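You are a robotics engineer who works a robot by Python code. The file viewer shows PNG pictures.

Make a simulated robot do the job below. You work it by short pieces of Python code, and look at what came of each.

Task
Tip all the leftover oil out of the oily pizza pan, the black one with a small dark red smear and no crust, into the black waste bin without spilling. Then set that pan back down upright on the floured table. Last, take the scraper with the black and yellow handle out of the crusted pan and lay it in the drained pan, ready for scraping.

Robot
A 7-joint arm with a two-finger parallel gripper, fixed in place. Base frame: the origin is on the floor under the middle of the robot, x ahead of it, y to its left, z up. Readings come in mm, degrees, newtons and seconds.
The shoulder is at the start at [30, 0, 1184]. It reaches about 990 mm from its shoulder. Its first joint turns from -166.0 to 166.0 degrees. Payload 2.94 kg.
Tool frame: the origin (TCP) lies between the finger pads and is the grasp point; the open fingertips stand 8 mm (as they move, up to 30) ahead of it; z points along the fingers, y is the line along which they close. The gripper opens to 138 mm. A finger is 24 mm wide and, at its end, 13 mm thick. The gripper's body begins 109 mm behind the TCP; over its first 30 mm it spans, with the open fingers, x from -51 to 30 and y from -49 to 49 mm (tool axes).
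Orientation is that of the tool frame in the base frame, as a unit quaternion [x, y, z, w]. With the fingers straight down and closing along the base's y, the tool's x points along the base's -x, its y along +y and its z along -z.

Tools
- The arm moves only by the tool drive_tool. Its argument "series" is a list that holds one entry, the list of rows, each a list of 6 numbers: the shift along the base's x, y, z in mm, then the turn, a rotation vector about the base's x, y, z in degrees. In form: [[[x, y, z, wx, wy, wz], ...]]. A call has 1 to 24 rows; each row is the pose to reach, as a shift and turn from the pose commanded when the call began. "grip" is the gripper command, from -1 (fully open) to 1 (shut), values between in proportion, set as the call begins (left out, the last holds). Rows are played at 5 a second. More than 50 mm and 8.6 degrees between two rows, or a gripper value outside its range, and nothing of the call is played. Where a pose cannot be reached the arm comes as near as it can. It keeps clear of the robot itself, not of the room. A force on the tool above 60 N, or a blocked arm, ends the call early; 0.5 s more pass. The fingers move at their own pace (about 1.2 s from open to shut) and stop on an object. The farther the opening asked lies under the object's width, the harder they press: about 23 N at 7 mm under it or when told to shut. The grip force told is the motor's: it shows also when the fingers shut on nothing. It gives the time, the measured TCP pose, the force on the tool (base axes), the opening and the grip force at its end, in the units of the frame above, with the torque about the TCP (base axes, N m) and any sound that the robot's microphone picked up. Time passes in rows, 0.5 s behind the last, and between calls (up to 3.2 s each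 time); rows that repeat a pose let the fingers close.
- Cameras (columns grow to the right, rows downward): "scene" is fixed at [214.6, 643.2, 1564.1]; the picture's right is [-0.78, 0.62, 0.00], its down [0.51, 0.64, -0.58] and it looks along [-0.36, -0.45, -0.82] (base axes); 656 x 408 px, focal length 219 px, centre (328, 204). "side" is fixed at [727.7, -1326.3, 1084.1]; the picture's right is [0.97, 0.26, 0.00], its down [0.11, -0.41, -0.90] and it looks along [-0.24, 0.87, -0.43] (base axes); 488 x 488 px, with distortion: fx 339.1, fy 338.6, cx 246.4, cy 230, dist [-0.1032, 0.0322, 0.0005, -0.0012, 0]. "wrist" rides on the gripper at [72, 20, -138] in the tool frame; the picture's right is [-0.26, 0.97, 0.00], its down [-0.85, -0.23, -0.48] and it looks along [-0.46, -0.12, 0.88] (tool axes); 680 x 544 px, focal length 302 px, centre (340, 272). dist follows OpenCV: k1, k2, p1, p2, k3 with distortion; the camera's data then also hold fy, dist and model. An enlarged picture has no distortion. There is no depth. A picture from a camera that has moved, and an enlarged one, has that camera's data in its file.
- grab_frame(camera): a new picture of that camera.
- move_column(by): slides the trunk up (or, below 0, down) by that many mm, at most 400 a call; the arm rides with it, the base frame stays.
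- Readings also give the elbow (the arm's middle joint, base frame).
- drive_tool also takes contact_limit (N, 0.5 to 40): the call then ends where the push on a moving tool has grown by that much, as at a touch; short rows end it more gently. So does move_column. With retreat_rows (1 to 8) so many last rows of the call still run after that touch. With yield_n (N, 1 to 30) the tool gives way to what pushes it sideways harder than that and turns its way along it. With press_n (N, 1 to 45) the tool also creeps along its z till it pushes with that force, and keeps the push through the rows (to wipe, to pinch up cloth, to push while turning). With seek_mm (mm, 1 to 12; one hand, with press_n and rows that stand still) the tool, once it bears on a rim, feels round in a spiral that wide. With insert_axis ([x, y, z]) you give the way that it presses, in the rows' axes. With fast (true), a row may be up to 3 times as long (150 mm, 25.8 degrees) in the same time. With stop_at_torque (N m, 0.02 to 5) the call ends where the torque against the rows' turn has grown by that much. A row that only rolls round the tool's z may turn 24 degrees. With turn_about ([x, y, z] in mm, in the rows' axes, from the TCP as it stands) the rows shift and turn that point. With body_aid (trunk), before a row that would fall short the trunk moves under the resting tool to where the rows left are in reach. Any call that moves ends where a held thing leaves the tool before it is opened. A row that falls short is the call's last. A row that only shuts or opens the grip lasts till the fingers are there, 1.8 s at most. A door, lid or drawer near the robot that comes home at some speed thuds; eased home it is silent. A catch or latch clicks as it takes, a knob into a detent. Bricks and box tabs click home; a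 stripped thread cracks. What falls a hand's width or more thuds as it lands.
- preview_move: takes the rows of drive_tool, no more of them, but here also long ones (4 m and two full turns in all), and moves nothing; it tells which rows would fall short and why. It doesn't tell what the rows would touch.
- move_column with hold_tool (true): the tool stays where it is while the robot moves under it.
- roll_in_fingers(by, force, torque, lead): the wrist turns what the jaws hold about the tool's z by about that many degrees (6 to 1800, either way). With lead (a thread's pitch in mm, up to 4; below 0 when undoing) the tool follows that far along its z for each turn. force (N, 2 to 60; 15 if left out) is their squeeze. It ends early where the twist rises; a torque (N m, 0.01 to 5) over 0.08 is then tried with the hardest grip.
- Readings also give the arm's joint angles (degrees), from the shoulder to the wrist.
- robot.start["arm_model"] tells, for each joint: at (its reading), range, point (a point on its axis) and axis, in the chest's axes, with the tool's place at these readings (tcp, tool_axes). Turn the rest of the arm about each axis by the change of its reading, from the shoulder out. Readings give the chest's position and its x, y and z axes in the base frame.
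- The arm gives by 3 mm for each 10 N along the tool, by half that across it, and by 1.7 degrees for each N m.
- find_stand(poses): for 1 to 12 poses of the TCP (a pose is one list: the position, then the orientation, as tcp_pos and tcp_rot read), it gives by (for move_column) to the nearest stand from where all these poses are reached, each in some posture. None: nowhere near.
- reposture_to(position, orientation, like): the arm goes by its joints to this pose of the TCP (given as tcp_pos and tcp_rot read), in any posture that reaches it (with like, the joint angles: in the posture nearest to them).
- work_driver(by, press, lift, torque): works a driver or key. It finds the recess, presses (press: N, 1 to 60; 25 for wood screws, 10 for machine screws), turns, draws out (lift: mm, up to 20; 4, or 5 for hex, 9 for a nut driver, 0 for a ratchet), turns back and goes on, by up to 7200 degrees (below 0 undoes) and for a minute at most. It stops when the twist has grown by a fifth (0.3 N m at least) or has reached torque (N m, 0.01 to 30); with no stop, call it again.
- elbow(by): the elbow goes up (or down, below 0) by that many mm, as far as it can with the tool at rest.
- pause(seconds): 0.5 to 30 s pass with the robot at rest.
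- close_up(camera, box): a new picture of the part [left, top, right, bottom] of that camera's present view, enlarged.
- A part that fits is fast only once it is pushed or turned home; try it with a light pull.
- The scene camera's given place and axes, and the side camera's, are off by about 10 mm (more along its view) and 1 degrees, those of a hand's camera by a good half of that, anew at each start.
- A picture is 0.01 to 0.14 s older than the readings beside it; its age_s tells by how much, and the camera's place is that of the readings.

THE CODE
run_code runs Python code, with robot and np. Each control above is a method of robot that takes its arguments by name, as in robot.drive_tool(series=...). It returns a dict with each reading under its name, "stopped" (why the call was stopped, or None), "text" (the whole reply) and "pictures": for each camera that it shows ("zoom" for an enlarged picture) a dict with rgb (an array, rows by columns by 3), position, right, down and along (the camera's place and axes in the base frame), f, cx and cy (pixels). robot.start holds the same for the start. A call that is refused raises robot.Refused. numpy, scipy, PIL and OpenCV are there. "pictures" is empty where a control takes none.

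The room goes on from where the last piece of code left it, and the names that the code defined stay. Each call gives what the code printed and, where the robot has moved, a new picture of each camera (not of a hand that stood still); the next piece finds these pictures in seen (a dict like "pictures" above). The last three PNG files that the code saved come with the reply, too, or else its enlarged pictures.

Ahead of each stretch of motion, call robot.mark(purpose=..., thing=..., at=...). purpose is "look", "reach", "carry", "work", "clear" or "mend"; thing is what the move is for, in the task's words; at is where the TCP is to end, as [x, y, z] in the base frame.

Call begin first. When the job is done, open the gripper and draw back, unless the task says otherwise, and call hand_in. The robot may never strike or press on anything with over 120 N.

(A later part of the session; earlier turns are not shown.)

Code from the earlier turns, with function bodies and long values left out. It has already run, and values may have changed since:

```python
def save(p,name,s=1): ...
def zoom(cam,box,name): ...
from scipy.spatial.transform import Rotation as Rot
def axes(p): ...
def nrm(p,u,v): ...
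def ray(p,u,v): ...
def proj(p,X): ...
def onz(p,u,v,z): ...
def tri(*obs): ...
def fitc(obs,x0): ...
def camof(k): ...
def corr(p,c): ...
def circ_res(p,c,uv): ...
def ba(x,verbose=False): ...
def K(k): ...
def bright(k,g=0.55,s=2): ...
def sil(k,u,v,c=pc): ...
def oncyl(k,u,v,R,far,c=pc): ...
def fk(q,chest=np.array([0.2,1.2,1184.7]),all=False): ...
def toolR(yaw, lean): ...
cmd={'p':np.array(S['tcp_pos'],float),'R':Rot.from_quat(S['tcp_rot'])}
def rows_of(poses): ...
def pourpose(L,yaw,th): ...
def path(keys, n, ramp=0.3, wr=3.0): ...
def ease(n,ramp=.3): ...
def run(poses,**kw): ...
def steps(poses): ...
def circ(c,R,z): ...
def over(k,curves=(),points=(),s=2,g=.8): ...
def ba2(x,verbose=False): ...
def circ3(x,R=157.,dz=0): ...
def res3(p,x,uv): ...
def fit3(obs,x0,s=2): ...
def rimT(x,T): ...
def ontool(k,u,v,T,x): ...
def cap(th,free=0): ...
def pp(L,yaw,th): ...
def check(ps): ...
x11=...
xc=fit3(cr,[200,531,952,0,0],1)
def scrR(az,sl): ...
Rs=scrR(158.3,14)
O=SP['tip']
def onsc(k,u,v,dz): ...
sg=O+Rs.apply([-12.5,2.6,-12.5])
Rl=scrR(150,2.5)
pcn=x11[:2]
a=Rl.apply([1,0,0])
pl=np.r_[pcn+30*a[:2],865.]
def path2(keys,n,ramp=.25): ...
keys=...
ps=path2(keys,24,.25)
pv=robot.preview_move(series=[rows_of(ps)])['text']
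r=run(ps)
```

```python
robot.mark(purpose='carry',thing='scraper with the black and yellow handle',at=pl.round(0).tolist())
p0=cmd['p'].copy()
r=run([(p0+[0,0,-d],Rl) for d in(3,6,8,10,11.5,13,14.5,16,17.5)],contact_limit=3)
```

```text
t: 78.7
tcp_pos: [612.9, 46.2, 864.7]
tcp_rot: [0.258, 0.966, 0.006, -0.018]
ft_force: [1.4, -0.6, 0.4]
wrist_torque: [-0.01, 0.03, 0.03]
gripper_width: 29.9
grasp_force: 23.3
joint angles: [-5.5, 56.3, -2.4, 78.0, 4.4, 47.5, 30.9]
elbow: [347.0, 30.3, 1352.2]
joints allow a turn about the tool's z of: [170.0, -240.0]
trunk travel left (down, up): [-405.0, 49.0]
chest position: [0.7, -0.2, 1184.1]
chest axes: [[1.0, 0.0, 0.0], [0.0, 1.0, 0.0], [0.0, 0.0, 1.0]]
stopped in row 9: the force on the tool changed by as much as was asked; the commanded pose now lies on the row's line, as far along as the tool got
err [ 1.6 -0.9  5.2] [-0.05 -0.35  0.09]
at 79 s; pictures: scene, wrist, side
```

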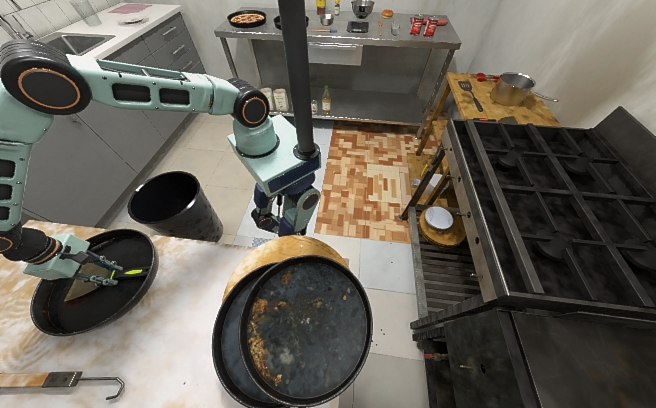

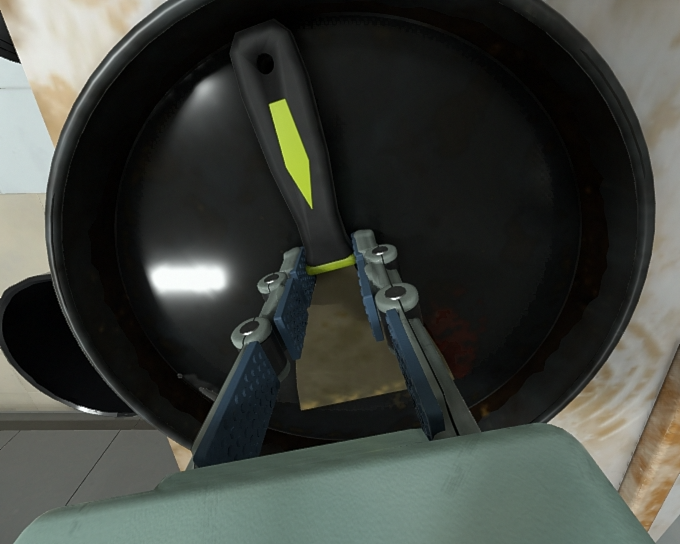

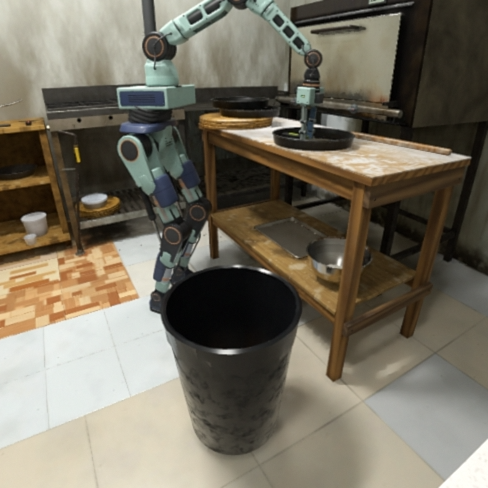

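```python
zoom('scene',[25,220,170,345],'s_p14');over('s_p14',[circ3(x11,159.5)],g=.6)
zoom('side',[258,105,368,175],'d_p14');over('d_p14',g=.6)
```

```text
s_p14 {'position': [214.6, 643.2, 1564.1], 'right': [-0.7825, 0.6227, 0.0], 'down': [0.5089, 0.6395, -0.5763], 'along': [-0.3589, -0.4509, -0.8172], 'f': 714.0, 'cx': 1070.6, 'cy': -52.2, 'age_s': 0.12, 'rgb': (408, 656, 3)}
d_p14 {'position': [727.7, -1326.3, 1084.1], 'right': [0.9655, 0.2604, 0.0], 'down': [0.1108, -0.4109, -0.9049], 'along': [-0.2357, 0.8737, -0.4256], 'f': 1458.3, 'cx': -50.3, 'cy': 639.6, 'age_s': 0.069, 'rgb': (488, 488, 3)}
at 79 s; pictures: s_p14.png, d_p14.png
```

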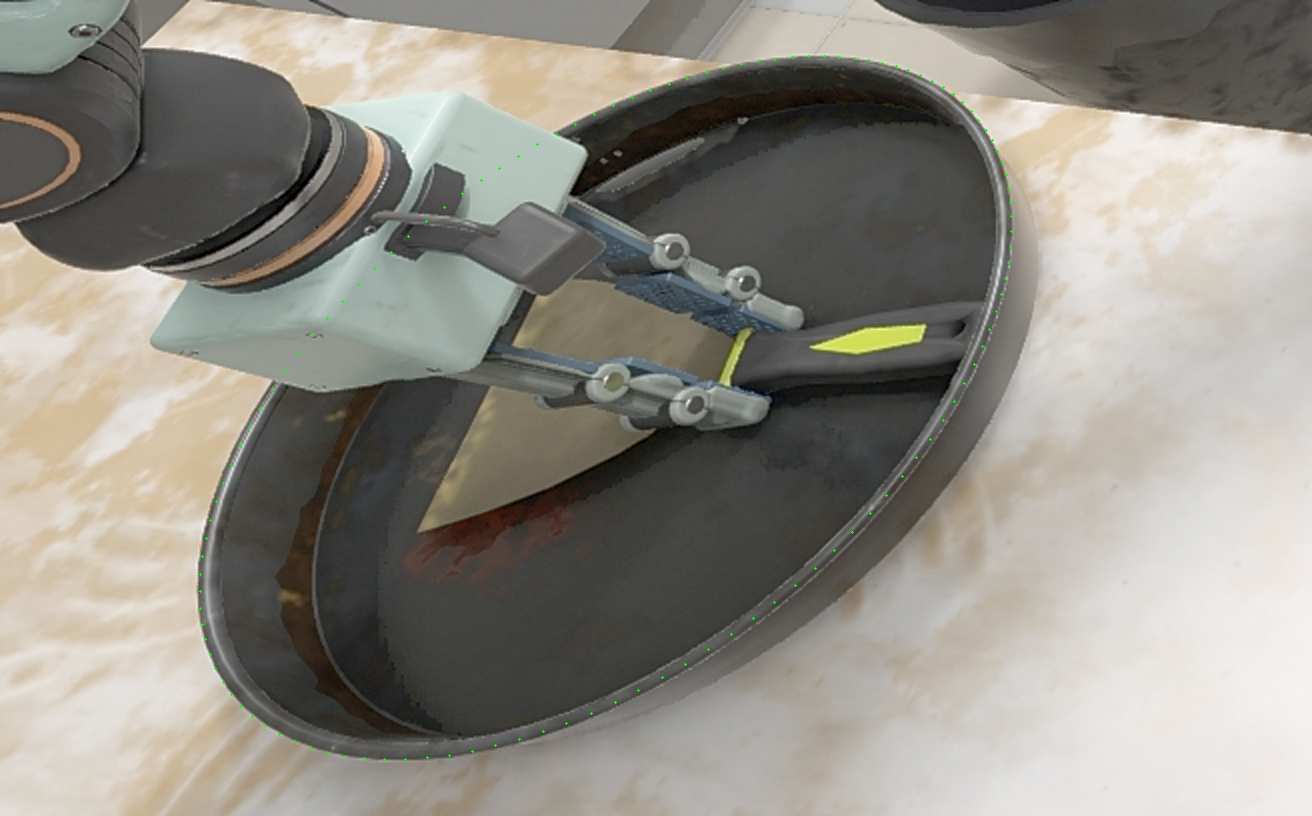

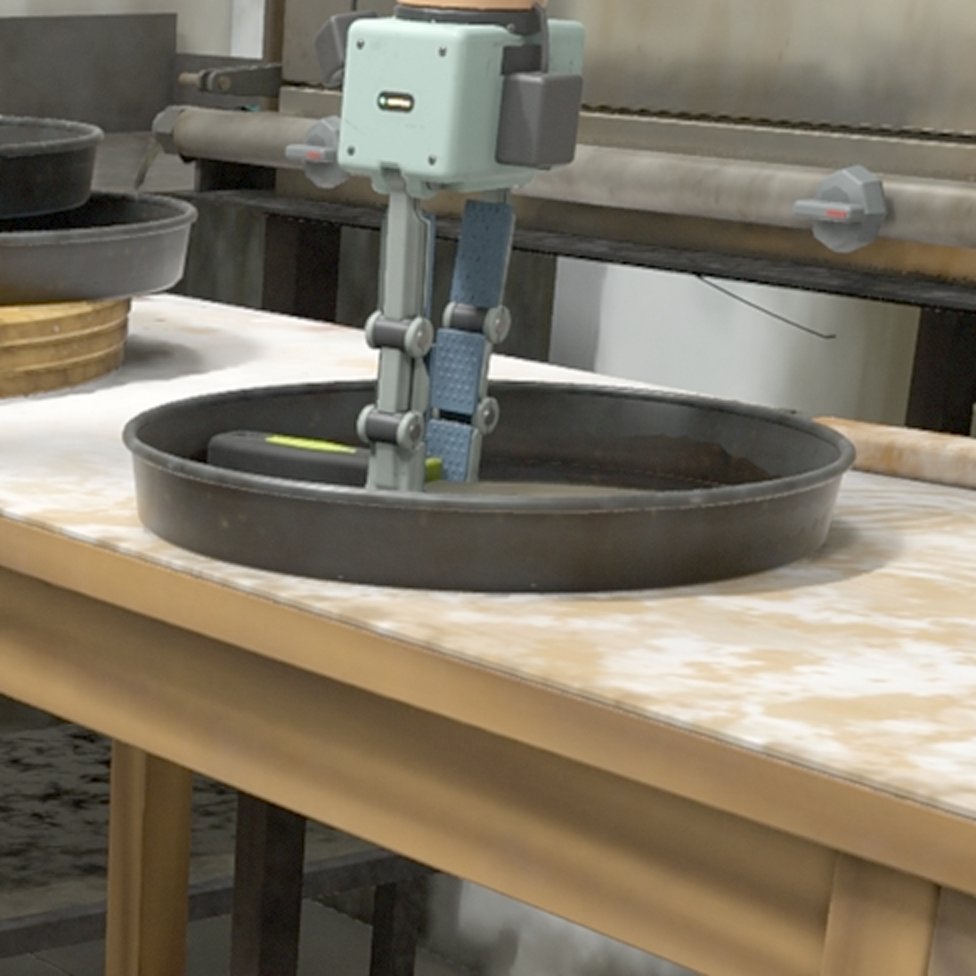

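```python
p0=cmd['p'].copy();R0=cmd['R'];pe=p0+[-35,-10,210]
robot.mark(purpose='clear',thing='scraper with the black and yellow handle',at=pe.round(0).tolist())
r=run([(p0,R0)],grip=0.05)
assert r['gripper_width']>50
r=run(path2([(p0+[0,0,70],R0),(pe,R0)],8,.35),grip=-1)
zoom('scene',[25,220,170,345],'s_p15');over('s_p15',g=.65)
zoom('side',[120,250,360,488],'d_fl');over('d_fl',g=.9)
zoom('scene',[200,240,400,408],'s_st');over('s_st',[circ3(xc,159.5)],g=.9)
```

```text
t: 79.5
tcp_pos: [611.6, 46.4, 864.0]
tcp_rot: [0.258, 0.966, 0.006, -0.018]
ft_force: [0.2, 0.3, -0.2]
mean force: [0.44, -0.2, 0.22]
wrist_torque: [0.04, 0.05, 0.01]
gripper_width: 65.5
grasp_force: 0.0
joint angles: [-5.6, 56.2, -2.4, 78.2, 4.4, 47.3, 30.9]
elbow: [347.0, 30.3, 1352.2]
joints allow a turn about the tool's z of: [170.0, -240.0]
trunk travel left (down, up): [-405.0, 49.0]
chest position: [0.7, -0.2, 1184.1]
chest axes: [[1.0, 0.0, 0.0], [0.0, 1.0, 0.0], [0.0, 0.0, 1.0]]
err [-1.3  0.2 -0.7] [0. 0. 0.]
t: 81.4
tcp_pos: [576.4, 36.7, 1075.4]
tcp_rot: [0.257, 0.966, 0.002, -0.02]
ft_force: [0.4, 0.0, 0.1]
wrist_torque: [-0.03, -0.02, -0.02]
gripper_width: 137.5
grasp_force: 0.0
joint angles: [-5.7, 33.6, -3.6, 82.0, 3.3, 66.5, 31.1]
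elbow: [256.6, 21.0, 1466.7]
joints allow a turn about the tool's z of: [170.0, -240.0]
trunk travel left (down, up): [-405.0, 49.0]
chest position: [0.6, -0.2, 1184.1]
chest axes: [[1.0, 0.0, 0.0001], [0.0, 1.0, 0.0], [-0.0001, 0.0, 1.0]]
err [-1.5  0.5  0.7] [-0.38  0.34  0.12]
s_p15 {'position': [214.6, 643.2, 1564.1], 'right': [-0.7825, 0.6227, 0.0], 'down': [0.5089, 0.6395, -0.5763], 'along': [-0.3589, -0.4509, -0.8172], 'f': 714.0, 'cx': 1070.6, 'cy': -52.2, 'age_s': 0.087, 'rgb': (408, 656, 3)}
d_fl {'position': [727.7, -1326.3, 1084.1], 'right': [0.9655, 0.2604, 0.0], 'down': [0.1108, -0.4109, -0.9049], 'along': [-0.2357, 0.8737, -0.4256], 'f': 647.2, 'cx': 256.2, 'cy': -37.7, 'age_s': 0.103, 'rgb': (488, 488, 3)}
s_st {'position': [214.6, 643.2, 1564.1], 'right': [-0.7825, 0.6227, 0.0], 'down': [0.5089, 0.6395, -0.5763], 'along': [-0.3589, -0.4509, -0.8172], 'f': 531.3, 'cx': 396.0, 'cy': -87.4, 'age_s': 0.087, 'rgb': (408, 656, 3)}
at 81 s; pictures: scene, wrist, side, s_p15.png, d_fl.png, s_st.png
```

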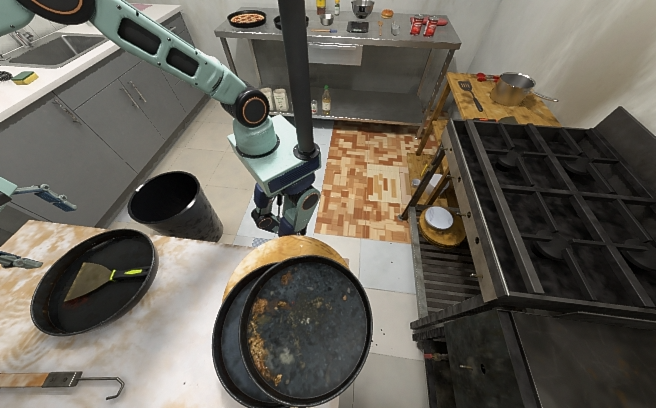

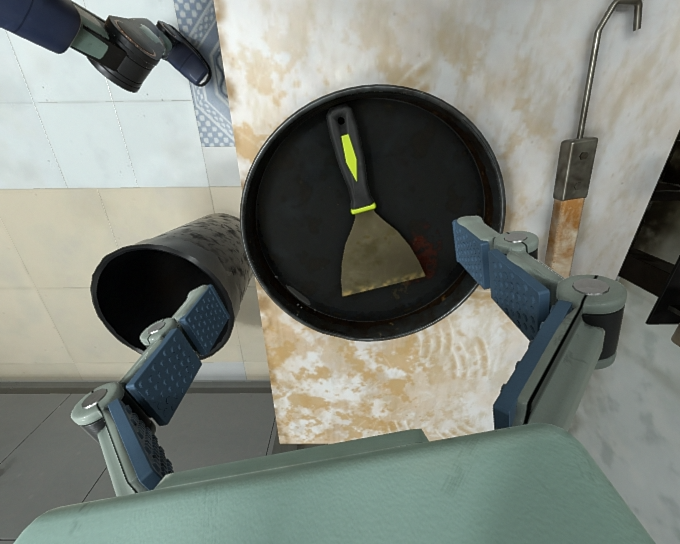

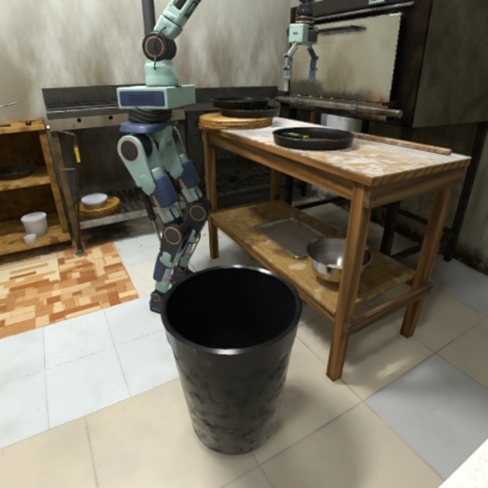

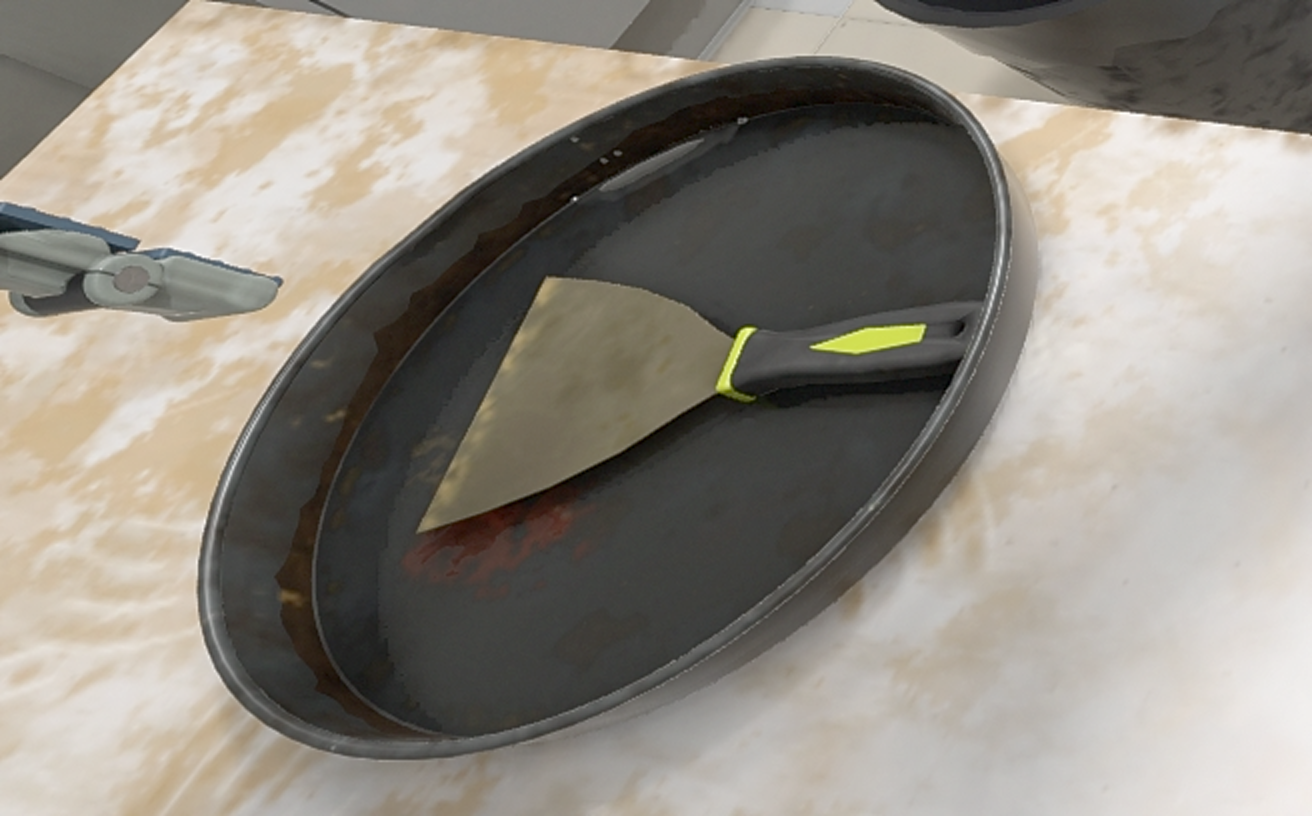

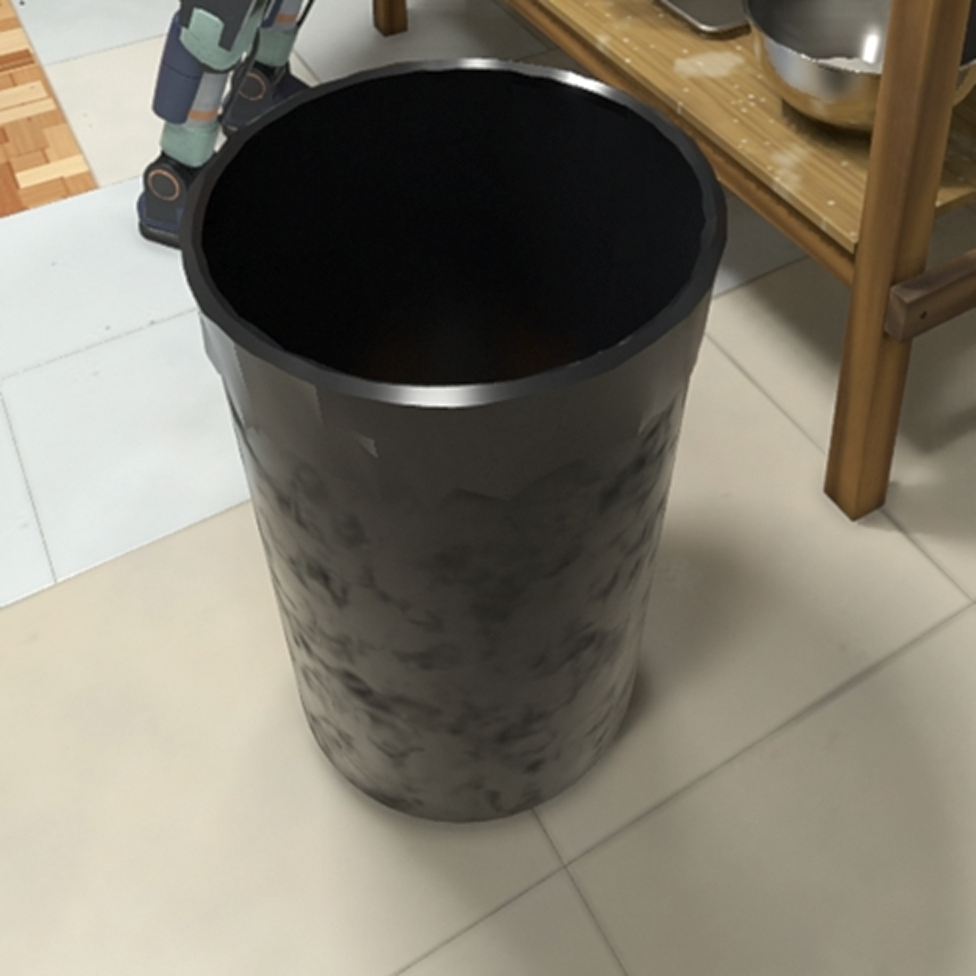

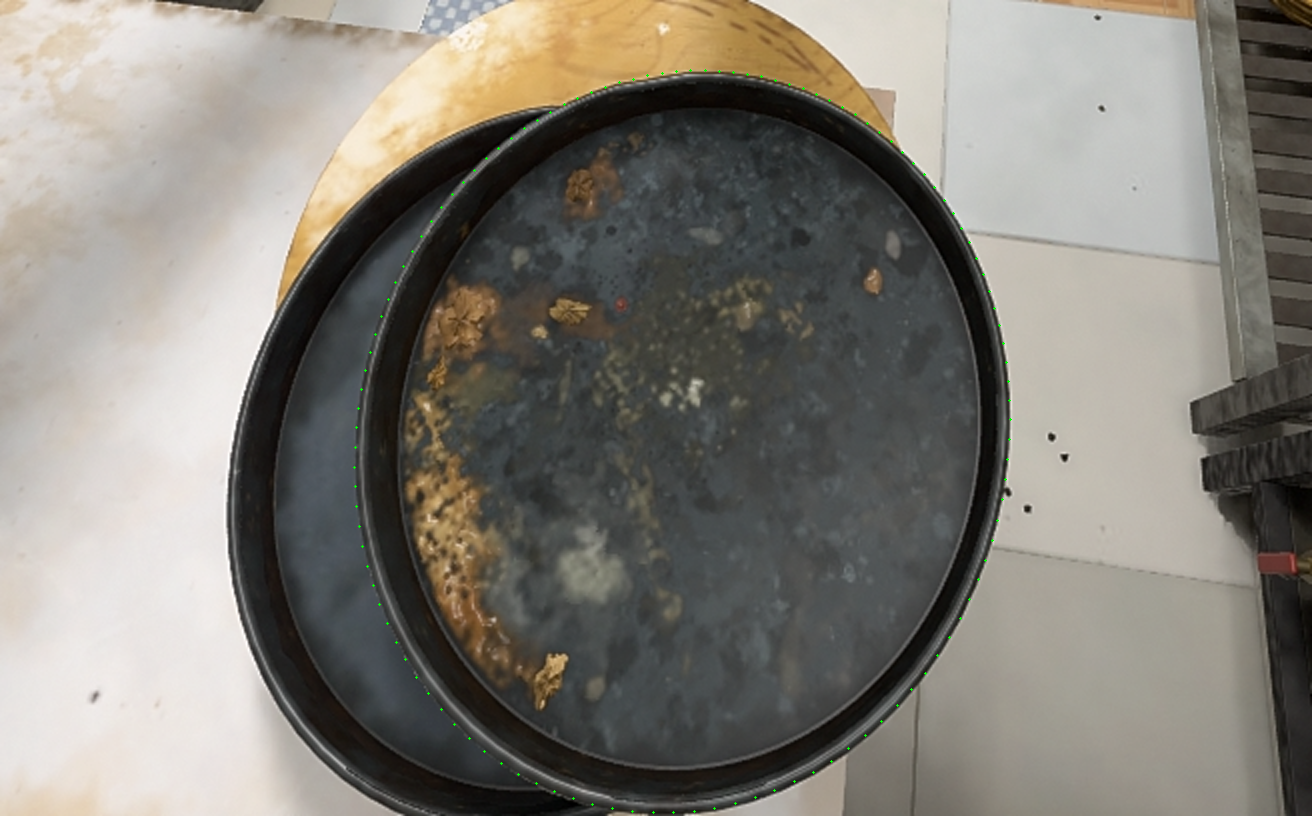

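Request:
hand_in()

```text
Handed in.
```

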